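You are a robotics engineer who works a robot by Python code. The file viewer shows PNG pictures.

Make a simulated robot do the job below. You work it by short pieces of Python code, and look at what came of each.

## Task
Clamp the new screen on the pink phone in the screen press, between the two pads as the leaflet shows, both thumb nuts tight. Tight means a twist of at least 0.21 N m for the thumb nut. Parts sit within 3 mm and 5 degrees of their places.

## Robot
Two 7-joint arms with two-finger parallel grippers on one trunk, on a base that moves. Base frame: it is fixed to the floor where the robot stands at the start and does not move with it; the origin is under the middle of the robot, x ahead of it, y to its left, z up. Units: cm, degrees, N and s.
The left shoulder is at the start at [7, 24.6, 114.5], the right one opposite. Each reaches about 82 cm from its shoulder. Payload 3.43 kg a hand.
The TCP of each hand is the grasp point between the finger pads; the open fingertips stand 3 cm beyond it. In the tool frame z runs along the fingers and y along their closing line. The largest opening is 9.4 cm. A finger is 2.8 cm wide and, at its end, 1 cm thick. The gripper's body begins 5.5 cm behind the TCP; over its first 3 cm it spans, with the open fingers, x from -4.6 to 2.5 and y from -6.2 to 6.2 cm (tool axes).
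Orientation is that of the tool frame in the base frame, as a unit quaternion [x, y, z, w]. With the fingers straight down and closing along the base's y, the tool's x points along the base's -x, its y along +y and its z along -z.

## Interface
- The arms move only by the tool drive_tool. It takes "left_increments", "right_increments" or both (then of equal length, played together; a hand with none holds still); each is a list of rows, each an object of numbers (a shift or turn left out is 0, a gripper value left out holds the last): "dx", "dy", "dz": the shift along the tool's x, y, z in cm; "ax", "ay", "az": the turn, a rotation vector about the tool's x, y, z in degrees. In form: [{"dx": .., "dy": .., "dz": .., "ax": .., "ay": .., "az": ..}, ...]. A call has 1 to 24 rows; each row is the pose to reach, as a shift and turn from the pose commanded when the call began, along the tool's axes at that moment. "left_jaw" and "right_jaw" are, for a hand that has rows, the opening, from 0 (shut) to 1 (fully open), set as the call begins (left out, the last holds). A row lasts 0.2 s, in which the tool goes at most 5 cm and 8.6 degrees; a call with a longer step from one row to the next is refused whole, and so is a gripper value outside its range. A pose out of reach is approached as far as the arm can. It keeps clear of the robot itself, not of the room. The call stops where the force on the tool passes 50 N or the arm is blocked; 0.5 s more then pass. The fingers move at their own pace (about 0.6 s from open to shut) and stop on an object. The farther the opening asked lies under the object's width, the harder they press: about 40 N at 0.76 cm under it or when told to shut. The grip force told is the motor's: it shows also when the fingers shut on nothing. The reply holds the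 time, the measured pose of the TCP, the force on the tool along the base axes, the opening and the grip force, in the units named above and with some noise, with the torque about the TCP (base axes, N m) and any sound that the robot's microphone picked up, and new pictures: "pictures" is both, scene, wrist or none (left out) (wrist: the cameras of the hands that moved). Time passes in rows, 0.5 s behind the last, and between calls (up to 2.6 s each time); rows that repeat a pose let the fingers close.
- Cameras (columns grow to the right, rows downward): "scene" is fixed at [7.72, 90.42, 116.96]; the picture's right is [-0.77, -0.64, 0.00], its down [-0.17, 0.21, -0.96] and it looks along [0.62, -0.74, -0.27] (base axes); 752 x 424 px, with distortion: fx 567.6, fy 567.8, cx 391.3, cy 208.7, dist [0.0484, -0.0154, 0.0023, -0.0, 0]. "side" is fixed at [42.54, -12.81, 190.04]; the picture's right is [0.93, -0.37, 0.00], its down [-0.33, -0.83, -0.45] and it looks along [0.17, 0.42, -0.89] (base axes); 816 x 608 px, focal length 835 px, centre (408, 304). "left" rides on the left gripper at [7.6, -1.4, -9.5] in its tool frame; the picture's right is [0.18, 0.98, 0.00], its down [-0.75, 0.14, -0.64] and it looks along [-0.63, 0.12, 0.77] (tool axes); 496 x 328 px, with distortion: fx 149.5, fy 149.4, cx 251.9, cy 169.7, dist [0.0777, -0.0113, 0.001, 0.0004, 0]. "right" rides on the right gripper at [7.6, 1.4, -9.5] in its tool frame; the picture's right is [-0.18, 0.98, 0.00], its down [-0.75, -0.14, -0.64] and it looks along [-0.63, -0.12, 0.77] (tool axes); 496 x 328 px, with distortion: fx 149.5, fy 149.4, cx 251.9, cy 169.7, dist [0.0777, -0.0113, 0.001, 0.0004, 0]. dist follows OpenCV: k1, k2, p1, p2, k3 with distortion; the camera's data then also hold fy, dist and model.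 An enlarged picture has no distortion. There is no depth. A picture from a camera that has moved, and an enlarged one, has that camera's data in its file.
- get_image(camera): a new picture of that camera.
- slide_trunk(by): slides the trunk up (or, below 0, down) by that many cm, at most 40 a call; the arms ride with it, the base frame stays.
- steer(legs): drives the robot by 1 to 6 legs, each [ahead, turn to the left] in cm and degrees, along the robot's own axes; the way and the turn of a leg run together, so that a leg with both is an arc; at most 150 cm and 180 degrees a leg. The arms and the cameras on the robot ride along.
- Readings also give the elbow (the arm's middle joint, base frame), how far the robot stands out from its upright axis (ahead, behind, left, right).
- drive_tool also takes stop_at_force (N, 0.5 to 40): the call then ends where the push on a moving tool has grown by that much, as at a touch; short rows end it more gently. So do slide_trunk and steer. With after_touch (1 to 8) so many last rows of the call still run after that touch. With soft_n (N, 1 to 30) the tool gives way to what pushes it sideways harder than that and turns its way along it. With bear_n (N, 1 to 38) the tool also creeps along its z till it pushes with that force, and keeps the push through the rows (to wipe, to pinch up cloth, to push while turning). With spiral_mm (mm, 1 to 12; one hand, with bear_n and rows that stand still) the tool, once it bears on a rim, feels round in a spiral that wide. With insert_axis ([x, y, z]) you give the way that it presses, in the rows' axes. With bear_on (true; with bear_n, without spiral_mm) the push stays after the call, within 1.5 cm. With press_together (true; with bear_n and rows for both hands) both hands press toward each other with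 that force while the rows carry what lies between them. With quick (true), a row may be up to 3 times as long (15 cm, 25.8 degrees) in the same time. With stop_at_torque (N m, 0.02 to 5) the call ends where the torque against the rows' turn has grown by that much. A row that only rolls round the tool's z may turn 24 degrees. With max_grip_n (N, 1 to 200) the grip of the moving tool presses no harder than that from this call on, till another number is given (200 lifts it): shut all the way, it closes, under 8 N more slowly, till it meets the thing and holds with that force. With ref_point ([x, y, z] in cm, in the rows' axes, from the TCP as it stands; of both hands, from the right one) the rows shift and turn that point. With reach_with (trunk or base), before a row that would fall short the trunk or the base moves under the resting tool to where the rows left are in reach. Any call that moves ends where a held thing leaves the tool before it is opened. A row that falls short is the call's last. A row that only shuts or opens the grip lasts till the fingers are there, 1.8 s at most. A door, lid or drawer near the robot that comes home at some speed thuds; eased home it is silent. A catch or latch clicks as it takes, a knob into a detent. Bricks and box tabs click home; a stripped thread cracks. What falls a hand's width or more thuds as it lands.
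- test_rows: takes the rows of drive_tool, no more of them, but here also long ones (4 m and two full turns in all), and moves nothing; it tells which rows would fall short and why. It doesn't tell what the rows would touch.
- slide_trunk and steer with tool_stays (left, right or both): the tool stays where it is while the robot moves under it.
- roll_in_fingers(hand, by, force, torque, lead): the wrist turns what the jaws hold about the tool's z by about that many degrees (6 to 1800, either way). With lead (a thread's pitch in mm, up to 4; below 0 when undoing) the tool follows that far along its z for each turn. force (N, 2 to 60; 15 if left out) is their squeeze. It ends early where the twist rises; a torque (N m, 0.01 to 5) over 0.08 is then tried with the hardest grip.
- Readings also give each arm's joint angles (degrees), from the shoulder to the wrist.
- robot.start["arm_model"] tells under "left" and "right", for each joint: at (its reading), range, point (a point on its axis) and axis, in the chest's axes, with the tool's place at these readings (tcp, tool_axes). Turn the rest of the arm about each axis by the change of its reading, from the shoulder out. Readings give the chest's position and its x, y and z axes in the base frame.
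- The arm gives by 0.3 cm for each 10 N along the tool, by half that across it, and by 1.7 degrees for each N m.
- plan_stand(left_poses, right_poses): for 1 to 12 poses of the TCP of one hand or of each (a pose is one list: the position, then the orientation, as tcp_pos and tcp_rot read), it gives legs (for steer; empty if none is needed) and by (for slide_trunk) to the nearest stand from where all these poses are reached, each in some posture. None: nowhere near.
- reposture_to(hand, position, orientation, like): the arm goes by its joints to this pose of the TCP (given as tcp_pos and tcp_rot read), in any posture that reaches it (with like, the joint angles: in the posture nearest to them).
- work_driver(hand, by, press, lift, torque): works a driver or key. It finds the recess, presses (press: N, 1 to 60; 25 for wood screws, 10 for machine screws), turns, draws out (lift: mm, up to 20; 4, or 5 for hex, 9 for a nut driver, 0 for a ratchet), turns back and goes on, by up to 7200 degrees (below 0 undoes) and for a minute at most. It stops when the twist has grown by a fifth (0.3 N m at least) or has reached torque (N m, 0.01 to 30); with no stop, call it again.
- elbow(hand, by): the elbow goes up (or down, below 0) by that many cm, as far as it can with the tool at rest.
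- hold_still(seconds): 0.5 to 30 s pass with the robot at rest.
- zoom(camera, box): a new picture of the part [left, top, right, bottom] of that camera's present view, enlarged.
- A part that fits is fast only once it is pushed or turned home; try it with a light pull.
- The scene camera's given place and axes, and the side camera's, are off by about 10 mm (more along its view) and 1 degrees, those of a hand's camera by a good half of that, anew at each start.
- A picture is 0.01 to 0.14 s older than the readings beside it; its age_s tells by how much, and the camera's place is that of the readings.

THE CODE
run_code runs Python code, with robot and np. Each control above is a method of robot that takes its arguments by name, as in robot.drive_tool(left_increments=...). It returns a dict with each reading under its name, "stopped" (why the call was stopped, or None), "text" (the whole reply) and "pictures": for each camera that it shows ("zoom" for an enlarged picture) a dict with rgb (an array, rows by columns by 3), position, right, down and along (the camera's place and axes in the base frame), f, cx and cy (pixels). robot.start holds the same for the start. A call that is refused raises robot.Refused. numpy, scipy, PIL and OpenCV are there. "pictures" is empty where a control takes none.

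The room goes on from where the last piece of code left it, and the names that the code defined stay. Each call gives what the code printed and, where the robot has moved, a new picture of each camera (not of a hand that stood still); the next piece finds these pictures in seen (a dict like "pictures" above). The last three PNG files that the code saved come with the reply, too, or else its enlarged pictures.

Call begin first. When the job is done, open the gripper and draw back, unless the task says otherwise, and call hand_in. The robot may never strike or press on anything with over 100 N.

Request:
begin()

```text
The code runs in /workdir/runs/start0.
clock: 0.0
left_tcp_pos: [32.23, 49.38, 103.79]
left_tcp_rot: [0.0, 1.0, 0.0, 0.0]
left_force: [0.3, -0.3, -0.9]
left_wrist_torque: [0.02, 0.0, 0.0]
left_gripper_width: 9.41
left_finger_force: 0.1
left_joint angles: [160.1, -4.3, -51.1, 120.5, 39.4, -61.1, -47.0]
left_elbow: [18.67, 24.98, 141.25]
right_tcp_pos: [52.78, -36.22, 116.96]
right_tcp_rot: [0.0, 1.0, 0.001, 0.0]
right_force: [-0.5, -0.6, 0.6]
right_wrist_torque: [-0.01, -0.02, 0.01]
right_gripper_width: 9.41
right_finger_force: 0.0
right_joint angles: [158.5, 8.5, -10.0, 79.4, 23.6, -93.1, 16.3]
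right_elbow: [20.53, -29.15, 140.23]
trunk travel left (down, up): [-72.5, 11.5]
robot x, y, heading: [0.19, 0.05, 0.0]
stands out: [57.9, 27.2, 55.6, 42.5]
chest position: [0.0, -0.03, 114.54]
chest axes: [[1.0, 0.0, -0.0001], [0.0, 1.0, 0.0], [0.0001, 0.0, 1.0]]
at 0 s; pictures: scene, right, left, side
```

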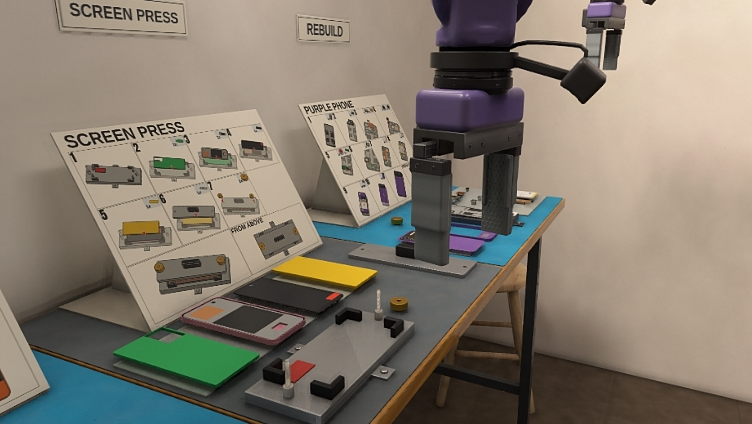

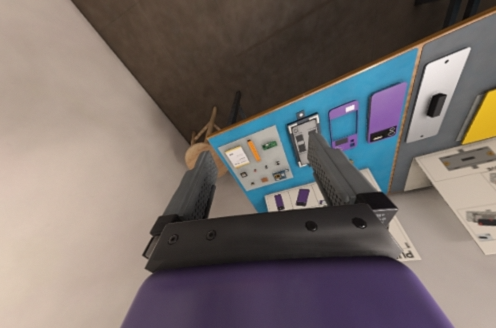

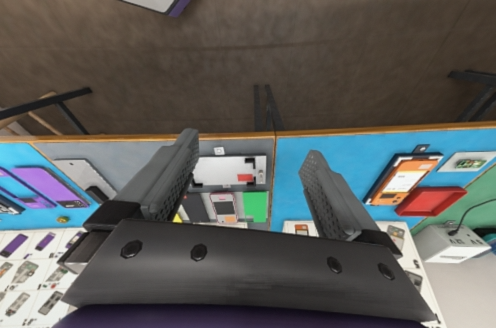

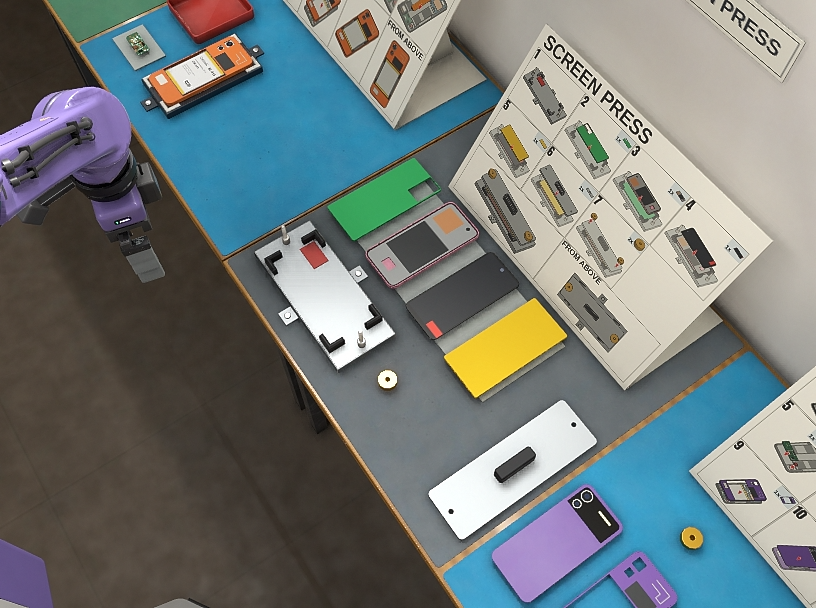

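```python
from PIL import Image
import json
print(robot.start.keys())
print(robot.start['arm_model'])
def save(p,name):
    Image.fromarray(np.asarray(p['rgb']).astype('uint8')).save(name)
z=robot.zoom(camera='scene',box=[50,105,200,230]); save(z['pictures']['zoom'],'a.png')
z=robot.zoom(camera='scene',box=[170,105,330,230]); save(z['pictures']['zoom'],'b.png')
z=robot.zoom(camera='scene',box=[100,190,330,330]); save(z['pictures']['zoom'],'c.png')
print({k:v for k,v in z['pictures']['zoom'].items() if k!='rgb'}, z['pictures']['zoom']['rgb'].shape)
print(z['text'])
```

```text
dict_keys(['stopped', 'text', 'clock', 'left_tcp_pos', 'left_tcp_rot', 'left_force', 'left_wrist_torque', 'left_gripper_width', 'left_finger_force', 'left_joint angles', 'left_elbow', 'right_tcp_pos', 'right_tcp_rot', 'right_force', 'right_wrist_torque', 'right_gripper_width', 'right_finger_force', 'right_joint angles', 'right_elbow', 'trunk travel left (down, up)', 'robot x, y, heading', 'stands out', 'chest position', 'chest axes', 'pictures', 'arm_model'])
{'left': {'at': [160.13, -4.32, -51.1, 120.52, 39.44, -61.07, -46.98], 'range': [[-66.0, 170.0], [-23.0, 147.0], [-147.0, 147.0], [2.0, 144.0], [-164.0, 164.0], [-164.0, 164.0], [-172.0, 172.0]], 'point': [[6.99, 17.7, 0.01], [6.99, 24.63, 0.01], [9.93, 23.97, 8.15], [18.61, 24.75, 26.69], [24.18, 33.29, 22.29], [32.23, 49.36, 8.36], [32.23, 49.37, 2.86]], 'axis': [[0.0, -1.0, 0.0], [-0.9405, 0.0, 0.3398], [-0.3388, 0.0753, -0.9378], [-0.7159, 0.6261, 0.3089], [-0.3538, -0.7068, 0.6126], [0.6329, -0.5911, 0.5001], [-0.0001, -0.0003, 1.0]], 'slides': [False, False, False, False, False, False, False], 'tcp': [32.23, 49.37, -10.64], 'tool_axes': [[-1.0, 0.0002, -0.0001], [0.0002, 1.0, 0.0003], [0.0001, 0.0003, -1.0]]}, 'right': {'at': [158.49, 8.55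, -9.97, 79.38, 23.59, -93.14, 16.31], 'range': [[-66.0, 170.0], [-23.0, 147.0], [-147.0, 147.0], [2.0, 144.0], [-164.0, 164.0], [-164.0, 164.0], [-172.0, 172.0]], 'point': [[6.99, -17.71, 0.01], [6.99, -24.63, 0.01], [10.14, -25.92, 8.0], [20.17, -29.44, 25.5], [30.99, -31.88, 26.16], [52.78, -36.33, 21.41], [52.78, -36.33, 15.91]], 'axis': [[0.0, -1.0, 0.0], [0.9304, 0.0, -0.3666], [0.3625, -0.1486, 0.9201], [0.2148, 0.974, 0.0727], [0.9582, -0.1957, -0.2088], [0.2433, -0.8311, -0.5001], [0.0003, 0.0, -1.0]], 'slides': [False, False, False, False, False, False, False], 'tcp': [52.79, -36.33, 2.41], 'tool_axes': [[-1.0, 0.0001, -0.0003], [0.0001, 1.0, 0.0], [0.0003, 0.0, -1.0]]}}
{'position': array([  7.72,  90.42, 116.96]), 'right': array([-0.7684, -0.64  ,  0.    ]), 'down': array([-0.1731,  0.2079, -0.9627]), 'along': array([ 0.6161, -0.7397, -0.2705]), 'f': 1711.5, 'cx': 902.1, 'cy': 56.6, 'age_s': 0.097} (421, 752, 3)
3.02 times; it has an f, cx and cy of its own
at 0 s; pictures: a.png, b.png, c.png
```

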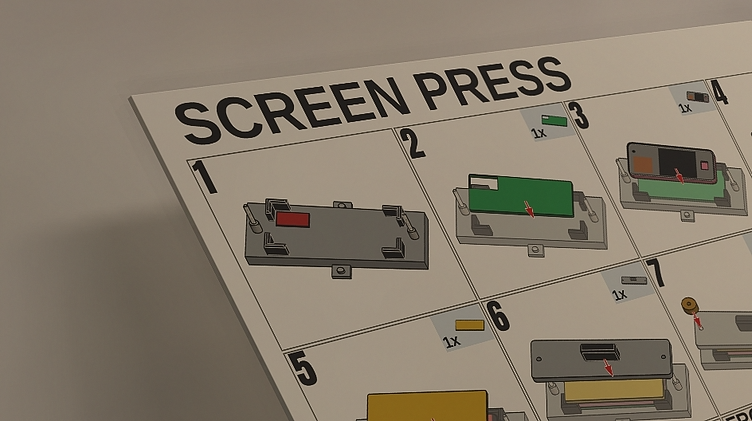

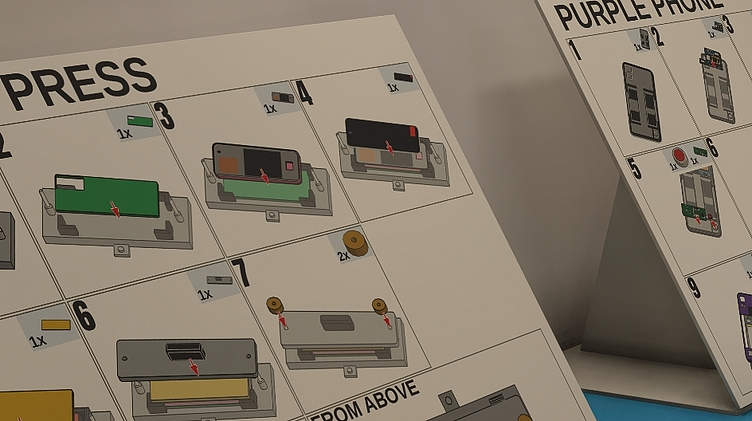

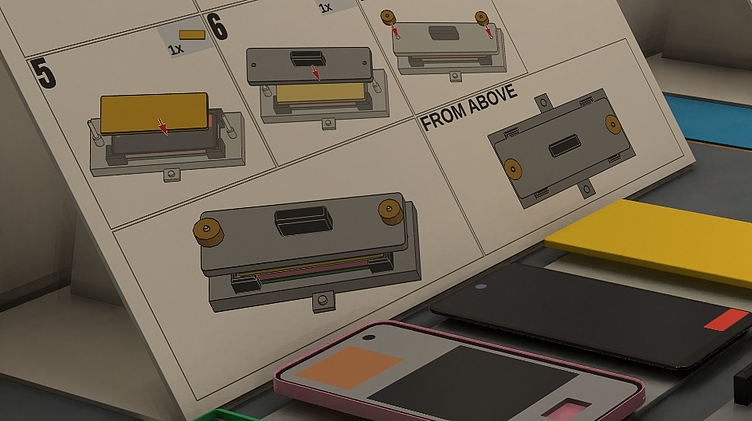

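```python
z=robot.zoom(camera='side',box=[240,205,420,400]); save(z['pictures']['zoom'],'a.png'); za=z['pictures']['zoom']
z=robot.zoom(camera='side',box=[320,145,540,320]); save(z['pictures']['zoom'],'b.png'); zb=z['pictures']['zoom']
z=robot.zoom(camera='side',box=[380,235,620,420]); save(z['pictures']['zoom'],'c.png'); zc=z['pictures']['zoom']
for z in (za,zb,zc): print({k:v for k,v in z.items() if k!='rgb'},z['rgb'].shape)
for k,p in robot.start['pictures'].items(): print(k,{k:v for k,v in p.items() if k!='rgb'})
```

```text
{'position': array([ 42.54, -12.81, 190.04]), 'right': array([ 0.9274, -0.3741,  0.    ]), 'down': array([-0.334 , -0.8279, -0.4507]), 'along': array([ 0.1686,  0.4179, -0.8927]), 'f': 2604.2, 'cx': 651.2, 'cy': 308.7, 'age_s': 0.088} (608, 816, 3)
{'position': array([ 42.54, -12.81, 190.04]), 'right': array([ 0.9274, -0.3741,  0.    ]), 'down': array([-0.334 , -0.8279, -0.4507]), 'along': array([ 0.1686,  0.4179, -0.8927]), 'f': 2901.8, 'cx': 331.6, 'cy': 552.4, 'age_s': 0.088} (608, 816, 3)
{'position': array([ 42.54, -12.81, 190.04]), 'right': array([ 0.9274, -0.3741,  0.    ]), 'down': array([-0.334 , -0.8279, -0.4507]), 'along': array([ 0.1686,  0.4179, -0.8927]), 'f': 2745.0, 'cx': 105.6, 'cy': 226.8, 'age_s': 0.088} (608, 816, 3)
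scene {'position': array([  7.72,  90.42, 116.96]), 'right': array([-0.7684, -0.64  ,  0.    ]), 'down': array([-0.1731,  0.2079, -0.9627]), 'along': array([ 0.6161, -0.7397, -0.2705]), 'f': 567.6, 'cx': 391.3, 'cy': 208.7, 'fy': 567.8, 'dist': array([ 0.0484, -0.0154,  0.0023, -0.    ,  0.    ]), 'model': 'radial', 'age_s': 0.097}
right {'position': array([ 45.21, -34.97, 126.5 ]), 'right': array([ 1.843e-01,  9.829e-01, -2.000e-04]), 'down': array([ 0.753 , -0.1411,  0.6428]), 'along': array([ 0.6317, -0.1186, -0.7661]), 'f': 149.5, 'cx': 251.9, 'cy': 169.7, 'fy': 149.4, 'dist': array([ 0.0777, -0.0113,  0.001 ,  0.0004,  0.    ]), 'model': 'radial', 'age_s': 0.098}
left {'position': array([ 24.71,  47.92, 113.33]), 'right': array([-0.1834,  0.983 ,  0.0021]), 'down': array([0.7539, 0.1393, 0.6421]), 'along': array([ 0.6309,  0.1193, -0.7667]), 'f': 149.5, 'cx': 251.9, 'cy': 169.7, 'fy': 149.4, 'dist': array([ 0.0777, -0.0113,  0.001 ,  0.0004,  0.    ]), 'model': 'radial', 'age_s': 0.085}
side {'position': array([ 42.54, -12.81, 190.04]), 'right': array([ 0.9274, -0.3741,  0.    ]), 'down': array([-0.334 , -0.8279, -0.4507]), 'along': array([ 0.1686,  0.4179, -0.8927]), 'f': 835.2, 'cx': 408.0, 'cy': 304.0, 'age_s': 0.088}
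at 0 s; pictures: a.png, b.png, c.png
```

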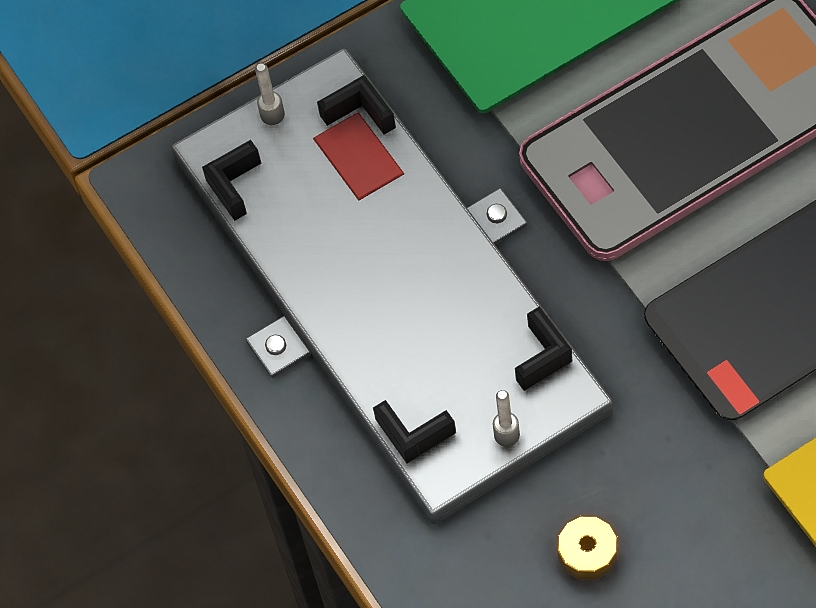

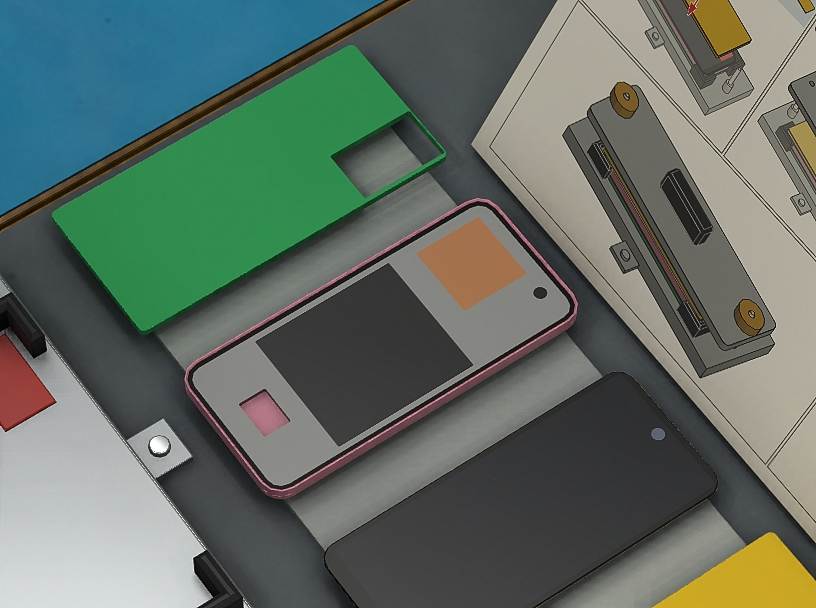

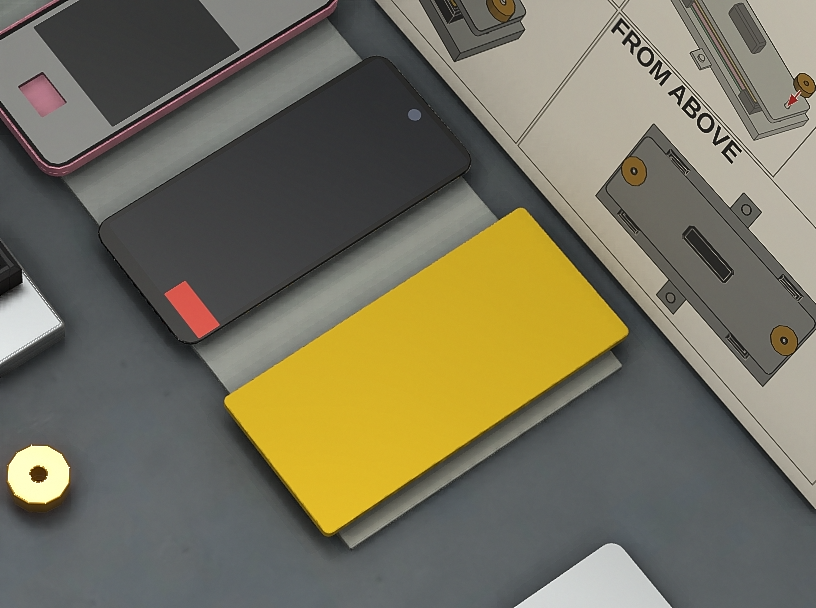

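```python
z=robot.zoom(camera='scene',box=[235,280,425,424]); save(z['pictures']['zoom'],'a.png'); sa=z['pictures']['zoom']
z=robot.zoom(camera='scene',box=[105,280,320,400]); save(z['pictures']['zoom'],'b.png'); sb=z['pictures']['zoom']
z=robot.zoom(camera='scene',box=[220,230,420,340]); save(z['pictures']['zoom'],'c.png'); sc=z['pictures']['zoom']
for z in (sa,sb,sc): print({k:v for k,v in z.items() if k!='rgb'},z['rgb'].shape)
```

```text
{'position': array([  7.72,  90.42, 116.96]), 'right': array([-0.7684, -0.64  ,  0.    ]), 'down': array([-0.1731,  0.2079, -0.9627]), 'along': array([ 0.6161, -0.7397, -0.2705]), 'f': 1676.3, 'cx': 555.9, 'cy': -209.2, 'age_s': 0.097} (421, 752, 3)
{'position': array([  7.72,  90.42, 116.96]), 'right': array([-0.7684, -0.64  ,  0.    ]), 'down': array([-0.1731,  0.2079, -0.9627]), 'along': array([ 0.6161, -0.7397, -0.2705]), 'f': 1996.9, 'cx': 998.0, 'cy': -246.7, 'age_s': 0.097} (421, 752, 3)
{'position': array([  7.72,  90.42, 116.96]), 'right': array([-0.7684, -0.64  ,  0.    ]), 'down': array([-0.1731,  0.2079, -0.9627]), 'along': array([ 0.6161, -0.7397, -0.2705]), 'f': 2142.5, 'cx': 643.5, 'cy': -76.3, 'age_s': 0.097} (421, 752, 3)
at 0 s; pictures: a.png, b.png, c.png
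```

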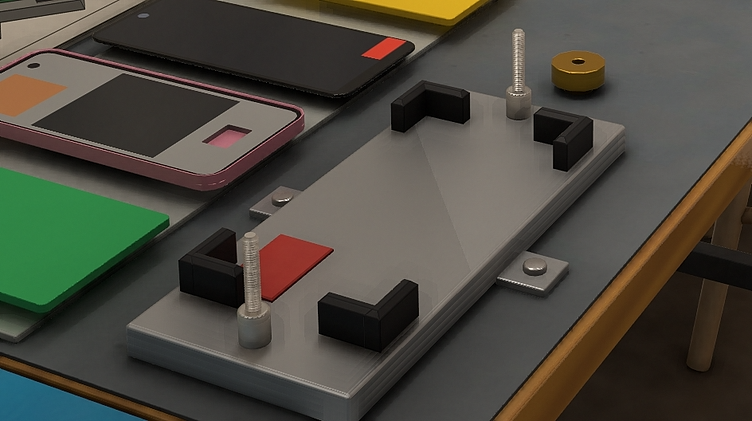

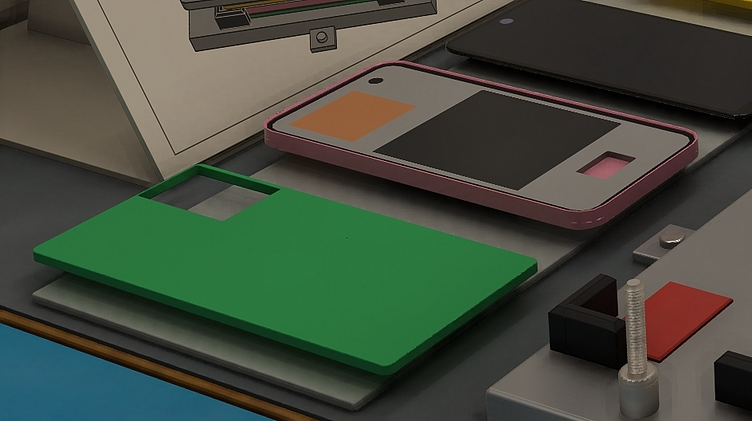

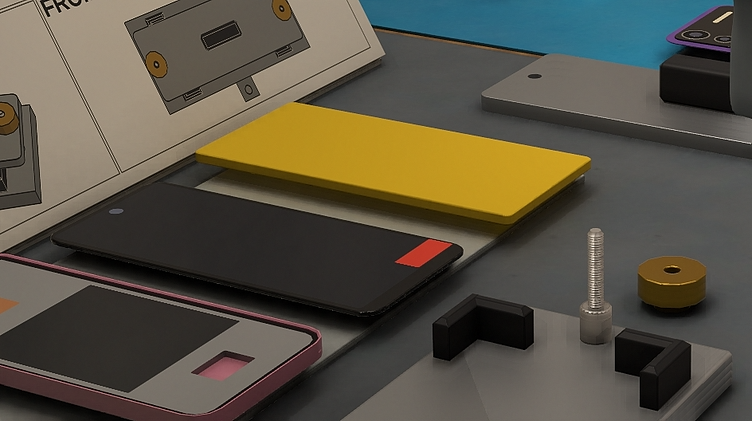

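```python
import cv2
from scipy.spatial.transform import Rotation as Rot
np.set_printoptions(precision=2,suppress=True,linewidth=160)
def ray(p,uv):
    u,v=uv
    if 'dist' in p:
        K=np.array([[p['f'],0,p['cx']],[0,p.get('fy',p['f']),p['cy']],[0,0,1]])
        x,y=cv2.undistortPointsIter(np.array([[[u,v]]],float),K,np.array(p['dist'],float),None,None,(3,100,1e-9))[0,0]
    else:
        x=(u-p['cx'])/p['f']; y=(v-p['cy'])/p['f']
    d=x*np.array(p['right'])+y*np.array(p['down'])+np.array(p['along'])
    return np.array(p['position'],float),d/np.linalg.norm(d)
def tri(*obs):
    A=np.zeros((3,3));b=np.zeros(3);R=[]
    for p,uv in obs:
        o,d=ray(p,uv);M=np.eye(3)-np.outer(d,d);A+=M;b+=M@o;R.append((o,M))
    X=np.linalg.solve(A,b)
    return X,[round(float(np.linalg.norm(M@(X-o))),2) for o,M in R]
def onz(p,uv,z):
    o,d=ray(p,uv);return o+d*(z-o[2])/d[2]
def proj(p,X):
    X=np.array(X,float)-np.array(p['position']);c=np.array([X@p['right'],X@p['down'],X@p['along']])
    if 'dist' in p:
        K=np.array([[p['f'],0,p['cx']],[0,p.get('fy',p['f']),p['cy']],[0,0,1]])
        return cv2.projectPoints(c[None],np.zeros(3),np.zeros(3),K,np.array(p['dist'],float))[0][0,0]
    return np.array([p['cx']+p['f']*c[0]/c[2],p['cy']+p['f']*c[1]/c[2]])
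L=[('studA',za,(261,67),sa,(251,235)),('studB',za,(502,394),sa,(518,31)),
('base n+',za,(174,146),sa,(347,398)),('base f+',za,(345,49),sa,(127,326)),('base n-',za,(433,512),sa,(625,126)),
('nut1',za,(587,543),sa,(578,61)),('boltnear',za,(275,343),sa,(535,264)),('boltfar',za,(496,212),sa,(282,197)),
('green n+',zb,(52,214),sb,(388,366)),('green f+',zb,(353,44),sb,(33,252)),('green n-',zb,(144,331),sb,(538,262)),('green f-',zb,(446,153),sb,(200,164)),
('phone cam',zb,(540,293),sb,(376,81)),('batt n+',zb,(256,342),sb,(518,190)),('batt f-',zb,(472,365),sb,(484,90)),
('screen cam',zc,(414,115),sc,(116,211)),('screen red',zc,(192,310),sc,(422,253)),
('yel n+',zc,(224,399),sc,(509,217)),('yel n-',zc,(328,534),sc,(592,157)),('yel f+',zc,(523,207),sc,(195,152)),('yel f-',zc,(630,333),sc,(294,102)),
('plate hole far',robot.start['pictures']['side'],(573,425),sc,(535,76))]
for n,p,a,q,b in L: print(n,*tri((p,a),(q,b)))
S=robot.start['pictures']['side']
for n,uv in [('plate hole near',(451,511)),('nut2',(692,538)),('handle',(515,463))]: print(n,onz(S,uv,84))
```

```text
studA [50.42 55.68 84.87] [0.5, 0.5]
studB [55.15 35.43 84.65] [0.56, 0.56]
base n+ [45.43 55.81 80.41] [0.52, 0.52]
base f+ [54.96 58.07 80.38] [0.55, 0.55]
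base n- [50.66 32.99 80.29] [0.53, 0.53]
nut1 [56.66 29.   80.38] [0.61, 0.61]
boltnear [46.71 44.13 79.73] [0.55, 0.55]
boltfar [58.86 47.01 79.6 ] [0.58, 0.58]
green n+ [58.34 59.41 80.54] [0.54, 0.54]
green f+ [74.46 63.22 80.38] [0.54, 0.54]
green n- [60.08 52.15 80.42] [0.53, 0.53]
green f- [76.09 55.95 80.4 ] [0.54, 0.54]
phone cam [77.04 47.42 80.56] [0.58, 0.58]
batt n+ [64.42 49.66 80.7 ] [0.57, 0.57]
batt f- [72.77 45.09 80.61] [0.56, 0.56]
screen cam [79.08 39.22 80.01] [0.6, 0.6]
screen red [65.84 33.87 80.06] [0.64, 0.64]
yel n+ [65.39 29.26 80.27] [0.57, 0.57]
yel n- [67.09 21.9  80.27] [0.61, 0.61]
yel f+ [81.57 32.97 80.17] [0.58, 0.58]
yel f- [83.23 25.58 80.1 ] [0.57, 0.57]
plate hole far [78.23 13.52 79.25] [0.68, 0.68]
plate hole near [56.64  7.61 84.  ]
nut2 [83.16 -6.7  84.  ]
handle [66.8 10.2 84. ]
at 0 s; pictures: none, as the robot has not moved
```

```python
TH=np.radians(13.2)
U=np.array([np.cos(TH),np.sin(TH),0]);V=np.array([-np.sin(TH),np.cos(TH),0]);Z=np.array([0,0,1.])
def uv(X): X=np.array(X); return np.array([X@U,X@V,X[2]])
def W(u,v,z): return u*U+v*V+z*Z
def Rdown(yaw):  # yaw 0: start orientation
    return Rot.from_euler('z',yaw,degrees=True)*Rot.from_quat([0,1,0,0])
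for n,p,z in [('edge1',(225,262),78.5),('edge2',(437,573),78.5),('nut2',(692,538),80),('hole near',(451,511),79.3),('hole far',(573,425),79.3),('leaf1',(455,192),78.5),('leaf2',(627,390),78.5),('leafP',(692,472),78.5)]:
    print(n,uv(onz(S,p,z)))
z=robot.zoom(camera='side',box=[420,385,620,550]); save(z['pictures']['zoom'],'a.png'); zd=z['pictures']['zoom']
z=robot.zoom(camera='side',box=[630,490,766,592]); save(z['pictures']['zoom'],'b.png'); ze=z['pictures']['zoom']
z=robot.zoom(camera='left',box=[60,0,300,160]); save(z['pictures']['zoom'],'c.png')
Lp=robot.start['pictures']['left']
for h in (0,10,20,30): print(h,onz(Lp,(176,15),h),onz(Lp,(125,0),h))
P=[list(W(*p))+list(Rdown(13.2+y).as_quat()) for p,y in [((78.6,40.8,83),0),((78.6,9.7,83),0),((78.6,40.8,95),0),((61.8,32.3,83),90),((61.8,42.7,86),90),((61.8,21.9,86),90),((69.6,-5.5,83),0),((61.8,15.3,82),0)]]
print(robot.plan_stand(left_poses=P)['text'])
```

```text
edge1 [52.12 45.92 78.5 ]
edge2 [ 51.64 -10.01  78.5 ]
nut2 [ 80.98 -25.64  80.  ]
hole near [57.7  -4.78 79.3 ]
hole far [78.55 -4.98 79.3 ]
leaf1 [88.69 35.95 78.5 ]
leaf2 [88.49 -5.3  78.5 ]
leafP [ 87.73 -19.27  78.5 ]
0 [23.82  8.65  0.  ] [ 23.96 -14.26   0.  ]
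10 [23.9  12.11 10.  ] [24.03 -8.78 10.  ]
20 [23.98 15.58 20.  ] [24.09 -3.29 20.  ]
30 [24.06 19.04 30.  ] [24.16  2.2  30.  ]
legs: [[0.0, 18.4], [23.72, 0.0], [0.0, -18.4]]
by: 0.0
at 0 s; pictures: scene, side, a.png, b.png, c.png
```

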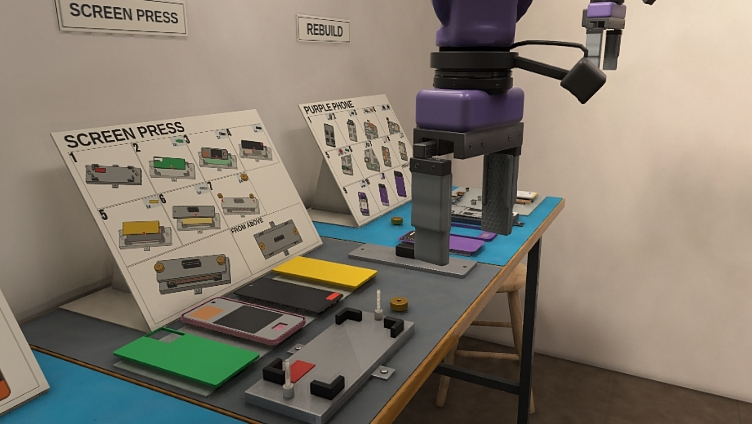

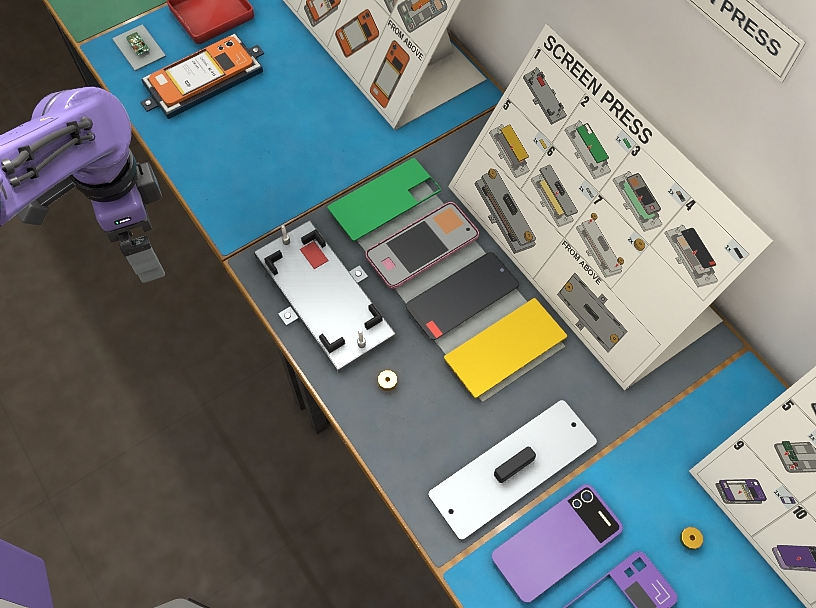

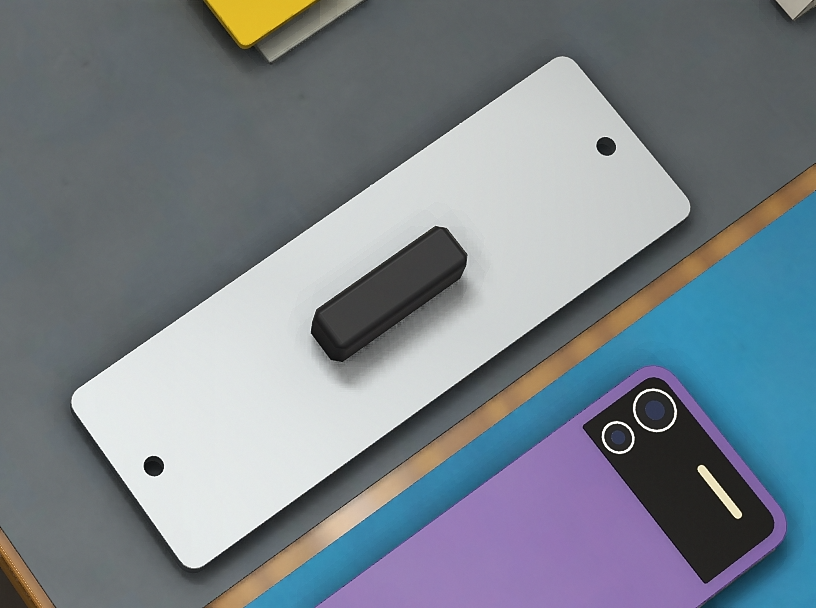

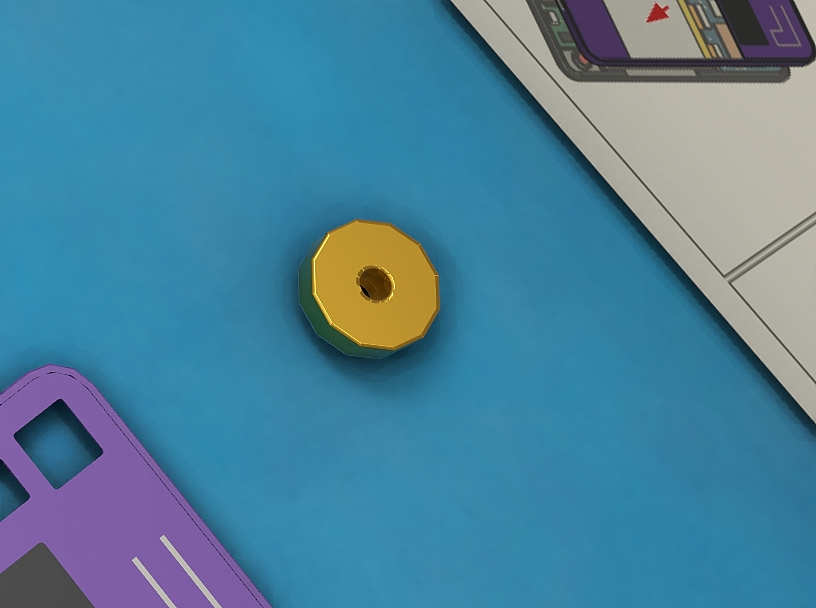

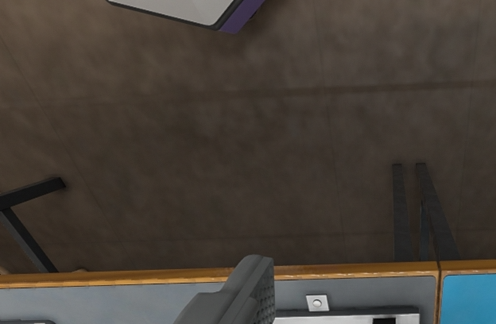

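```python
r=robot.steer(legs=[[0,21],[22,0],[0,-7.8]]); print(r['text'])
```

```text
clock: 4.4
left_tcp_pos: [40.74, 63.34, 103.92]
left_tcp_rot: [-0.114, 0.993, 0.0, 0.0]
left_force: [0.3, -0.3, 0.8]
left_wrist_torque: [0.04, 0.01, 0.04]
left_gripper_width: 9.41
left_finger_force: 0.0
left_joint angles: [160.2, -4.3, -51.1, 120.5, 39.4, -61.1, -46.9]
left_elbow: [32.98, 36.03, 141.16]
right_tcp_pos: [80.42, -15.45, 116.8]
right_tcp_rot: [-0.115, 0.993, 0.0, 0.0]
right_force: [-1.1, -0.1, 0.3]
right_wrist_torque: [0.0, 0.01, -0.02]
right_gripper_width: 9.41
right_finger_force: 0.0
right_joint angles: [158.4, 8.5, -9.9, 79.3, 23.6, -93.2, 16.4]
right_elbow: [47.02, -16.38, 140.2]
trunk travel left (down, up): [-72.5, 11.5]
robot x, y, heading: [20.66, 7.76, 13.1]
stands out: [58.0, 27.2, 55.6, 42.6]
chest position: [20.68, 7.89, 114.53]
chest axes: [[0.9738, 0.2274, -0.0003], [-0.2274, 0.9738, 0.0004], [0.0004, -0.0003, 1.0]]
at 4 s; pictures: scene, right, left, side
```

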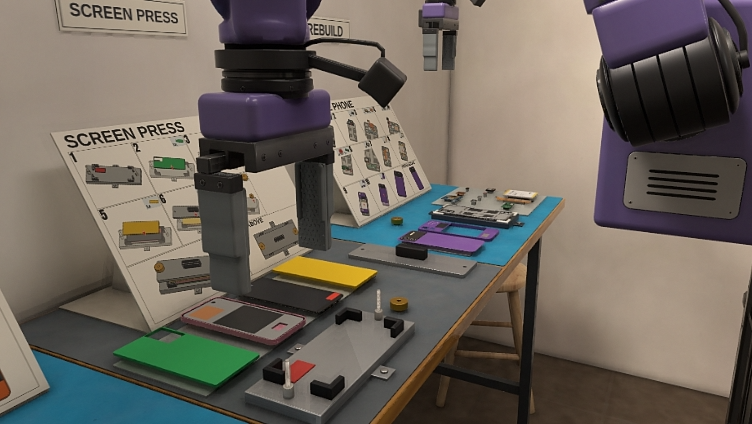

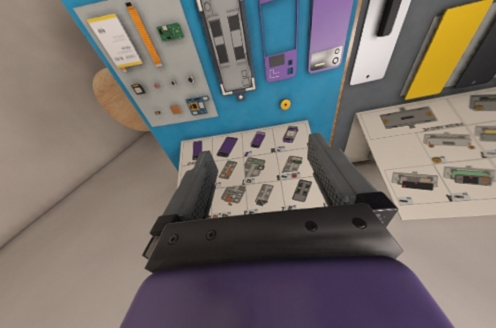

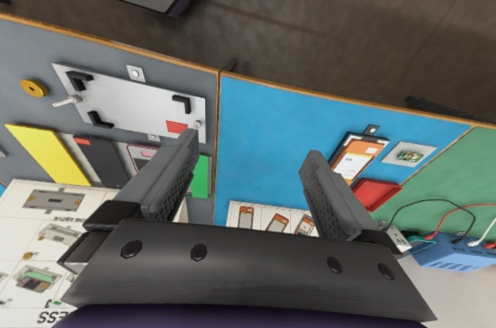

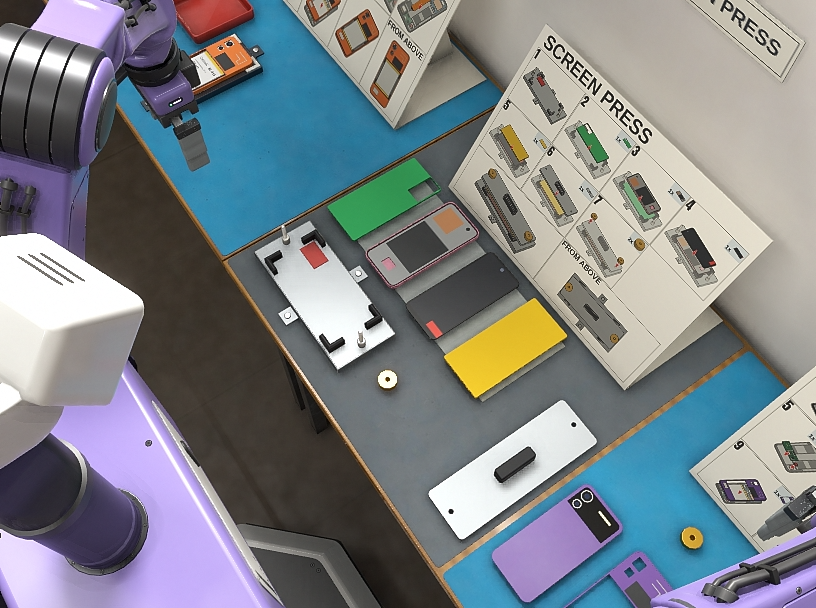

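```python
CMD={}
LAST={'r':r}
def sync(h='left',r=None):
    r=r or LAST['r']
    CMD[h]=[np.array(r[h+'_tcp_pos'],float),Rot.from_quat(r[h+'_tcp_rot'])]
sync('left');sync('right')
def rows_to(h,P,R,step=3.0,astep=7.0,hold=0):
    P0,R0=CMD[h]
    d=R0.inv().apply(P-P0); a=(R0.inv()*R).as_rotvec(degrees=True)
    n=max(1,int(np.ceil(max(np.linalg.norm(d)/step,np.linalg.norm(a)/astep))))
    rows=[dict(zip(['dx','dy','dz','ax','ay','az'],map(float,list(d*k/n)+list(a*k/n)))) for k in range(1,n+1)]
    return rows+[rows[-1]]*hold
def brief(r,h='left'):
    R=Rot.from_quat(r[h+'_tcp_rot']); e=(R*Rdown(13.2).inv()).as_euler('ZYX',degrees=True)
    print(f"t{r['clock']} {h} uvz",uv(r[h+'_tcp_pos']),'ypr',e,'F',np.array(r[h+'_force']),'T',np.array(r[h+'_wrist_torque']),'w',r[h+'_gripper_width'],'g',r[h+'_finger_force'],'stop',r['stopped'])
    for l in r['text'].split('\n'):
        if not l.startswith(('clock','left_','right_','trunk travel','robot x','stands out','chest')): print('   |',l)
def go(p=None,yaw=None,R=None,h='left',step=3.0,astep=7.0,hold=0,jaw=None,quiet=False,**kw):
    P=CMD[h][0] if p is None else W(*p)
    if R is None: R=CMD[h][1] if yaw is None else Rdown(13.2+yaw)
    while True:
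        rows=rows_to(h,P,R,step,astep,hold)
        part=len(rows)>24
        if part: rows=rows[:20]
        a={h+'_increments':rows}
        if jaw is not None: a[h+'_jaw']=float(jaw)
        r=robot.drive_tool(**a,**kw); LAST['r']=r
        q=rows[-1];P0,R0=CMD[h]
        CMD[h]=[P0+R0.apply([q['dx'],q['dy'],q['dz']]),R0*Rot.from_rotvec([q['ax'],q['ay'],q['az']],degrees=True)]
        if r['stopped']:
            sync(h); break
        if not part: break
    if not quiet or r['stopped']: brief(r,h)
    return r
r=go((64,32.3,94),0,hold=1)
print(r['text'])
```

```text
t6.9 left uvz [64.02 32.03 94.07] ypr [-0.1  0.   0. ] F [-0.5  0.  -0.5] T [-0.02  0.    0.  ] w 9.41 g 0.1 stop None
   | left joints allow a turn about the tool's z of: [240.0, -20.0]
clock: 6.9
left_tcp_pos: [55.02, 45.8, 94.07]
left_tcp_rot: [-0.114, 0.993, 0.0, 0.0]
left_force: [-0.5, 0.0, -0.5]
left_wrist_torque: [-0.02, 0.0, 0.0]
left_gripper_width: 9.41
left_finger_force: 0.1
left_joint angles: [152.3, -13.8, -14.3, 122.5, 43.1, -43.1, -22.0]
left_elbow: [38.67, 30.94, 138.24]
right_tcp_pos: [80.37, -15.41, 116.85]
right_tcp_rot: [-0.115, 0.993, 0.0, 0.0]
right_force: [0.3, -0.3, 0.5]
right_wrist_torque: [0.01, -0.01, 0.0]
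right_gripper_width: 9.41
right_finger_force: 0.1
right_joint angles: [158.4, 8.5, -9.9, 79.2, 23.6, -93.3, 16.4]
right_elbow: [46.79, -16.3, 139.89]
left joints allow a turn about the tool's z of: [240.0, -20.0]
trunk travel left (down, up): [-72.5, 11.5]
robot x, y, heading: [20.66, 7.76, 13.1]
stands out: [57.9, 27.2, 35.5, 42.5]
chest position: [20.42, 7.92, 114.43]
chest axes: [[0.9738, 0.2273, 0.0001], [-0.2273, 0.9738, -0.0002], [-0.0001, 0.0002, 1.0]]
at 7 s; pictures: scene, left, side
```

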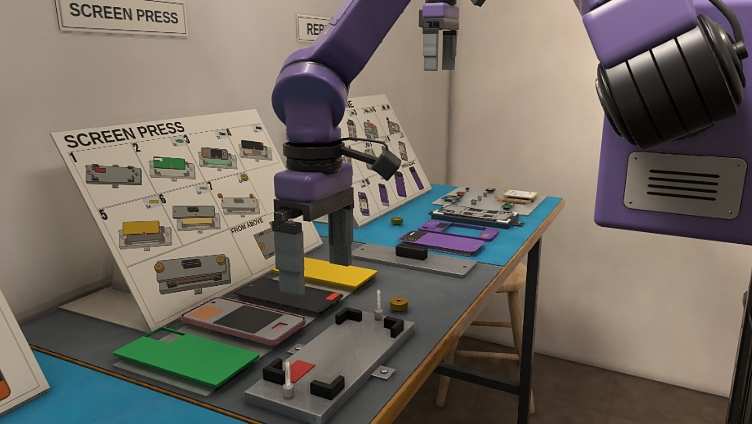

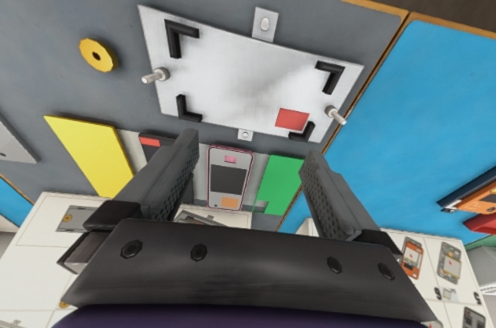

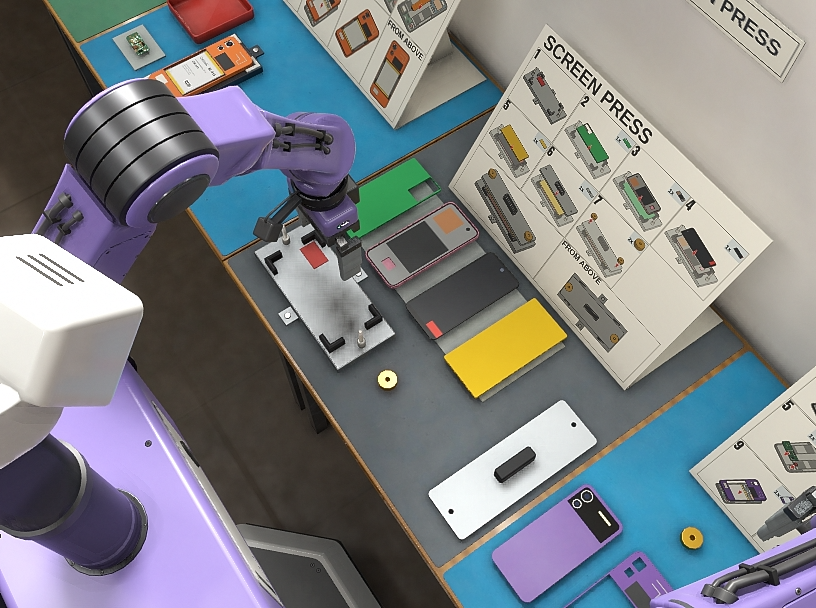

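```python
A=[]
for i in range(6):
    r=robot.hold_still(seconds=0.5); LAST['r']=r
    print(uv(r['left_tcp_pos']),r['left_tcp_rot'],r['chest position'],r['robot x, y, heading'],r['left_force'])
def test(seq,h='left'):
    P0,R0=CMD[h];rows=[]
    for p,yaw in seq:
        d=R0.inv().apply(W(*p)-P0);a=(R0.inv()*Rdown(13.2+yaw)).as_rotvec(degrees=True)
        rows.append(dict(zip(['dx','dy','dz','ax','ay','az'],map(float,list(d)+list(a)))))
    print(robot.test_rows(**{h+'_increments':rows})['text'])
test([((78.6,40.8,83),0),((78.6,40.8,90),0),((61.8,32.3,90),45),((61.8,32.3,90),90),((61.8,32.3,84),90)])
test([((64,32,94),-90),((78.6,40.8,90),-179),((78.6,40.8,83),-179),((78.6,9.7,83),-179),((61.8,32.3,90),-90),((61.8,32.3,84),-90)])
```

```text
[64.03 32.02 94.06] [-0.114, 0.993, 0.0, 0.0] [20.44, 7.91, 114.43] [20.66, 7.76, 13.1] [0.4, 0.4, 0.1]
[64.03 32.02 94.05] [-0.114, 0.993, 0.0, 0.0] [20.45, 7.9, 114.43] [20.66, 7.76, 13.1] [-1.3, -1.0, -0.5]
[64.03 32.02 94.06] [-0.114, 0.993, 0.0, 0.0] [20.45, 7.9, 114.43] [20.66, 7.76, 13.1] [-0.1, -0.8, -0.4]
[64.04 32.02 94.06] [-0.114, 0.993, 0.0, 0.0] [20.45, 7.9, 114.43] [20.66, 7.76, 13.1] [-0.7, -0.1, -0.1]
[64.04 32.02 94.06] [-0.114, 0.993, 0.0, 0.0] [20.45, 7.9, 114.43] [20.66, 7.76, 13.1] [0.5, -0.1, -0.3]
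[64.04 32.02 94.06] [-0.114, 0.993, 0.0, 0.0] [20.45, 7.9, 114.43] [20.66, 7.76, 13.1] [0.3, 0.5, 0.9]
every row is in reach
every row is in reach
at 10 s; pictures: scene, side
```

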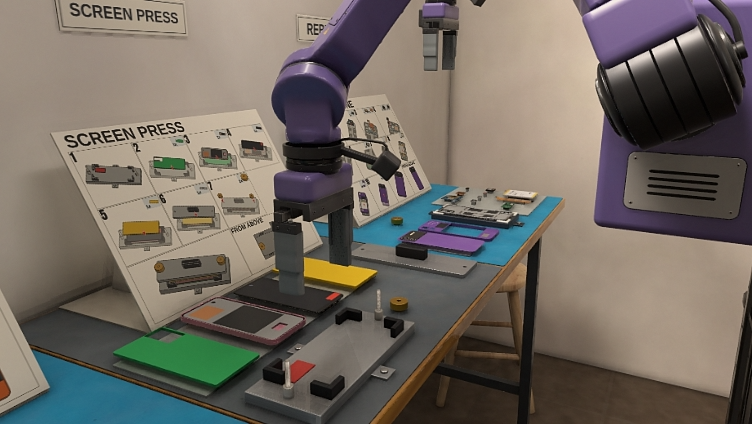

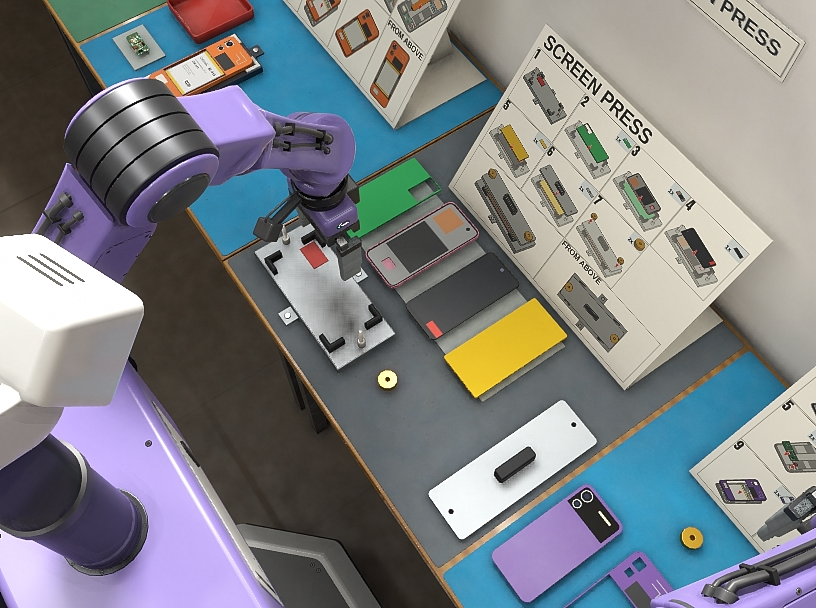

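```python
COR={k:np.zeros(6) for k in ('left','right','side','scene')}  # camera-frame shift (cm), rotvec (deg)
SIZE={'left':(496,328),'right':(496,328),'side':(816,608),'scene':(752,424)}
def cor(p,cam,c=None):
    c=COR[cam] if c is None else c
    M=np.array([p['right'],p['down'],p['along']],float).T
    M=Rot.from_matrix(M).as_matrix()
    M2=M@Rot.from_rotvec(c[3:],degrees=True).as_matrix()
    q=dict(p);q['position']=np.array(p['position'])+M@c[:3];q['right'],q['down'],q['along']=M2.T
    return q
def projN(p,X):
    X=np.asarray(X,float)-p['position'];c=np.stack([X@p['right'],X@p['down'],X@p['along']],-1)
    x=c[...,0]/c[...,2];y=c[...,1]/c[...,2]
    if 'dist' in p:
        k1,k2,p1,p2,k3=p['dist'];r2=x*x+y*y;s=1+k1*r2+k2*r2*r2
        x,y=x*s+2*p1*x*y+p2*(r2+2*x*x),y*s+p1*(r2+2*y*y)+2*p2*x*y
    return np.stack([p['cx']+p['f']*x,p['cy']+p.get('fy',p['f'])*y],-1)
def img(cam): return robot.get_image(camera=cam)['pictures'][cam]
def zoomat(cam,pts,full=None,margin=3):
    full=full or img(cam); q=projN(cor(full,cam),np.array(pts))
    w,h=SIZE[cam]; lo=q.min(0)-margin;hi=q.max(0)+margin
    box=[int(max(0,lo[0])),int(max(0,lo[1])),int(min(w,np.ceil(hi[0]))),int(min(h,np.ceil(hi[1])))]
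    if box[2]-box[0]<8 or box[3]-box[1]<8: return None
    return robot.zoom(camera=cam,box=box)['pictures']['zoom']
def rect(p,cam,c,su,sv,res=0.02,c6=None):
    # top view: picture right = -v , picture up = +u
    us=c[0]+su/2-(np.arange(int(round(su/res)))+.5)*res; vs=c[1]+sv/2-(np.arange(int(round(sv/res)))+.5)*res
    G=us[:,None,None]*U+vs[None,:,None]*V+c[2]*Z
    m=projN(cor(p,cam,c6),G).astype('float32')
    return cv2.remap(np.asarray(p['rgb']).astype('uint8'),m[...,0],m[...,1],cv2.INTER_LINEAR),us,vs
def box3(c,su,sv): return [W(c[0]+a*su/2,c[1]+b*sv/2,c[2]) for a in(-1,1) for b in(-1,1)]
FE={'red':(uv(onz(za,(358,157),80.4)),6,6),'orange':(uv(onz(zb,(471,263),80.6)),6,6),'label':(uv(onz(zc,(192,310),80.1)),4,5),'batt':(uv(onz(zb,(363,354),80.6)),10,8),
 'scam':(uv(onz(zc,(414,115),80.1)),2.5,2.5),'pcam':(uv(onz(zb,(540,293),80.6)),2.5,2.5),'holeN':(uv(onz(zd,(153,466),79.3)),2.5,2.5),'holeF':(uv(onz(zd,(606,146),79.3)),2.5,2.5)}
for k,v in FE.items(): print(k,v)
VIEWS=[]
def survey(cam='left',names=None):
    full=img(cam); d={'cam':cam,'full':full,'z':{}}
    if cam in('left','right'): d['tcp']=(LAST['r'][cam+'_tcp_pos'],LAST['r'][cam+'_tcp_rot'])
    for k,(c,su,sv) in FE.items():
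        if names and k not in names: continue
        X=W(*c); q=projN(cor(full,cam),X); w,h=SIZE[cam]
        if (X-full['position'])@full['along']<3 or not(8<q[0]<w-8 and 8<q[1]<(215 if cam in('left','right') else h-8)): continue
        z=zoomat(cam,box3(c,su,sv),full)
        if z is not None: d['z'][k]=z
    VIEWS.append(d); return d
def sheet(views,name='a.png',n=130):
    rows=[]
    for d in views:
        row=[]
        for k,(c,su,sv) in FE.items():
            if k in d['z']: row.append(cv2.resize(rect(d['z'][k],d['cam'],c,su,sv)[0],(n,n),interpolation=cv2.INTER_AREA))
            else: row.append(np.zeros((n,n,3),'uint8'))
        rows.append(np.hstack(row))
    Image.fromarray(np.vstack(rows)).save(name)
survey('left')
for p,y in [((70,32,93),0),((78,30,92),0),((84,24,93),0)]:
    go(p,y,hold=2); survey('left')
sheet(VIEWS)
print(LAST['r']['clock'])
```

```text
red (array([63.48, 38.01, 80.4 ]), 6, 6)
orange (array([83.69, 31.19, 80.6 ]), 6, 6)
label (array([71.21, 17.61, 80.1 ]), 4, 5)
batt (array([77.04, 30.13, 80.6 ]), 10, 8)
scam (array([85.31, 19.73, 80.1 ]), 2.5, 2.5)
pcam (array([85.26, 28.17, 80.6 ]), 2.5, 2.5)
holeN (array([57.64, -4.82, 79.3 ]), 2.5, 2.5)
holeF (array([78.67, -5.  , 79.3 ]), 2.5, 2.5)
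t11.2 left uvz [70.08 32.09 92.97] ypr [-0.1   0.11 -0.01] F [-0.1  0.5 -0.6] T [-0.01  0.    0.  ] w 9.41 g 0.0 stop None
   | left joints allow a turn about the tool's z of: [240.0, -30.0]
t12.5 left uvz [77.87 29.99 91.95] ypr [-0.1   0.11 -0.01] F [-0.3  0.5  0.7] T [ 0.01 -0.01 -0.01] w 9.41 g 0.0 stop None
   | left joints allow a turn about the tool's z of: [230.0, -70.0]
t13.7 left uvz [84.09 24.   92.94] ypr [0.01 0.13 0.1 ] F [-0.1  1.  -0.1] T [-0.03 -0.02  0.02] w 9.41 g 0.0 stop None
   | left joints allow a turn about the tool's z of: [230.0, -100.0]
13.7
at 14 s; pictures: scene, left, side, a.png
```

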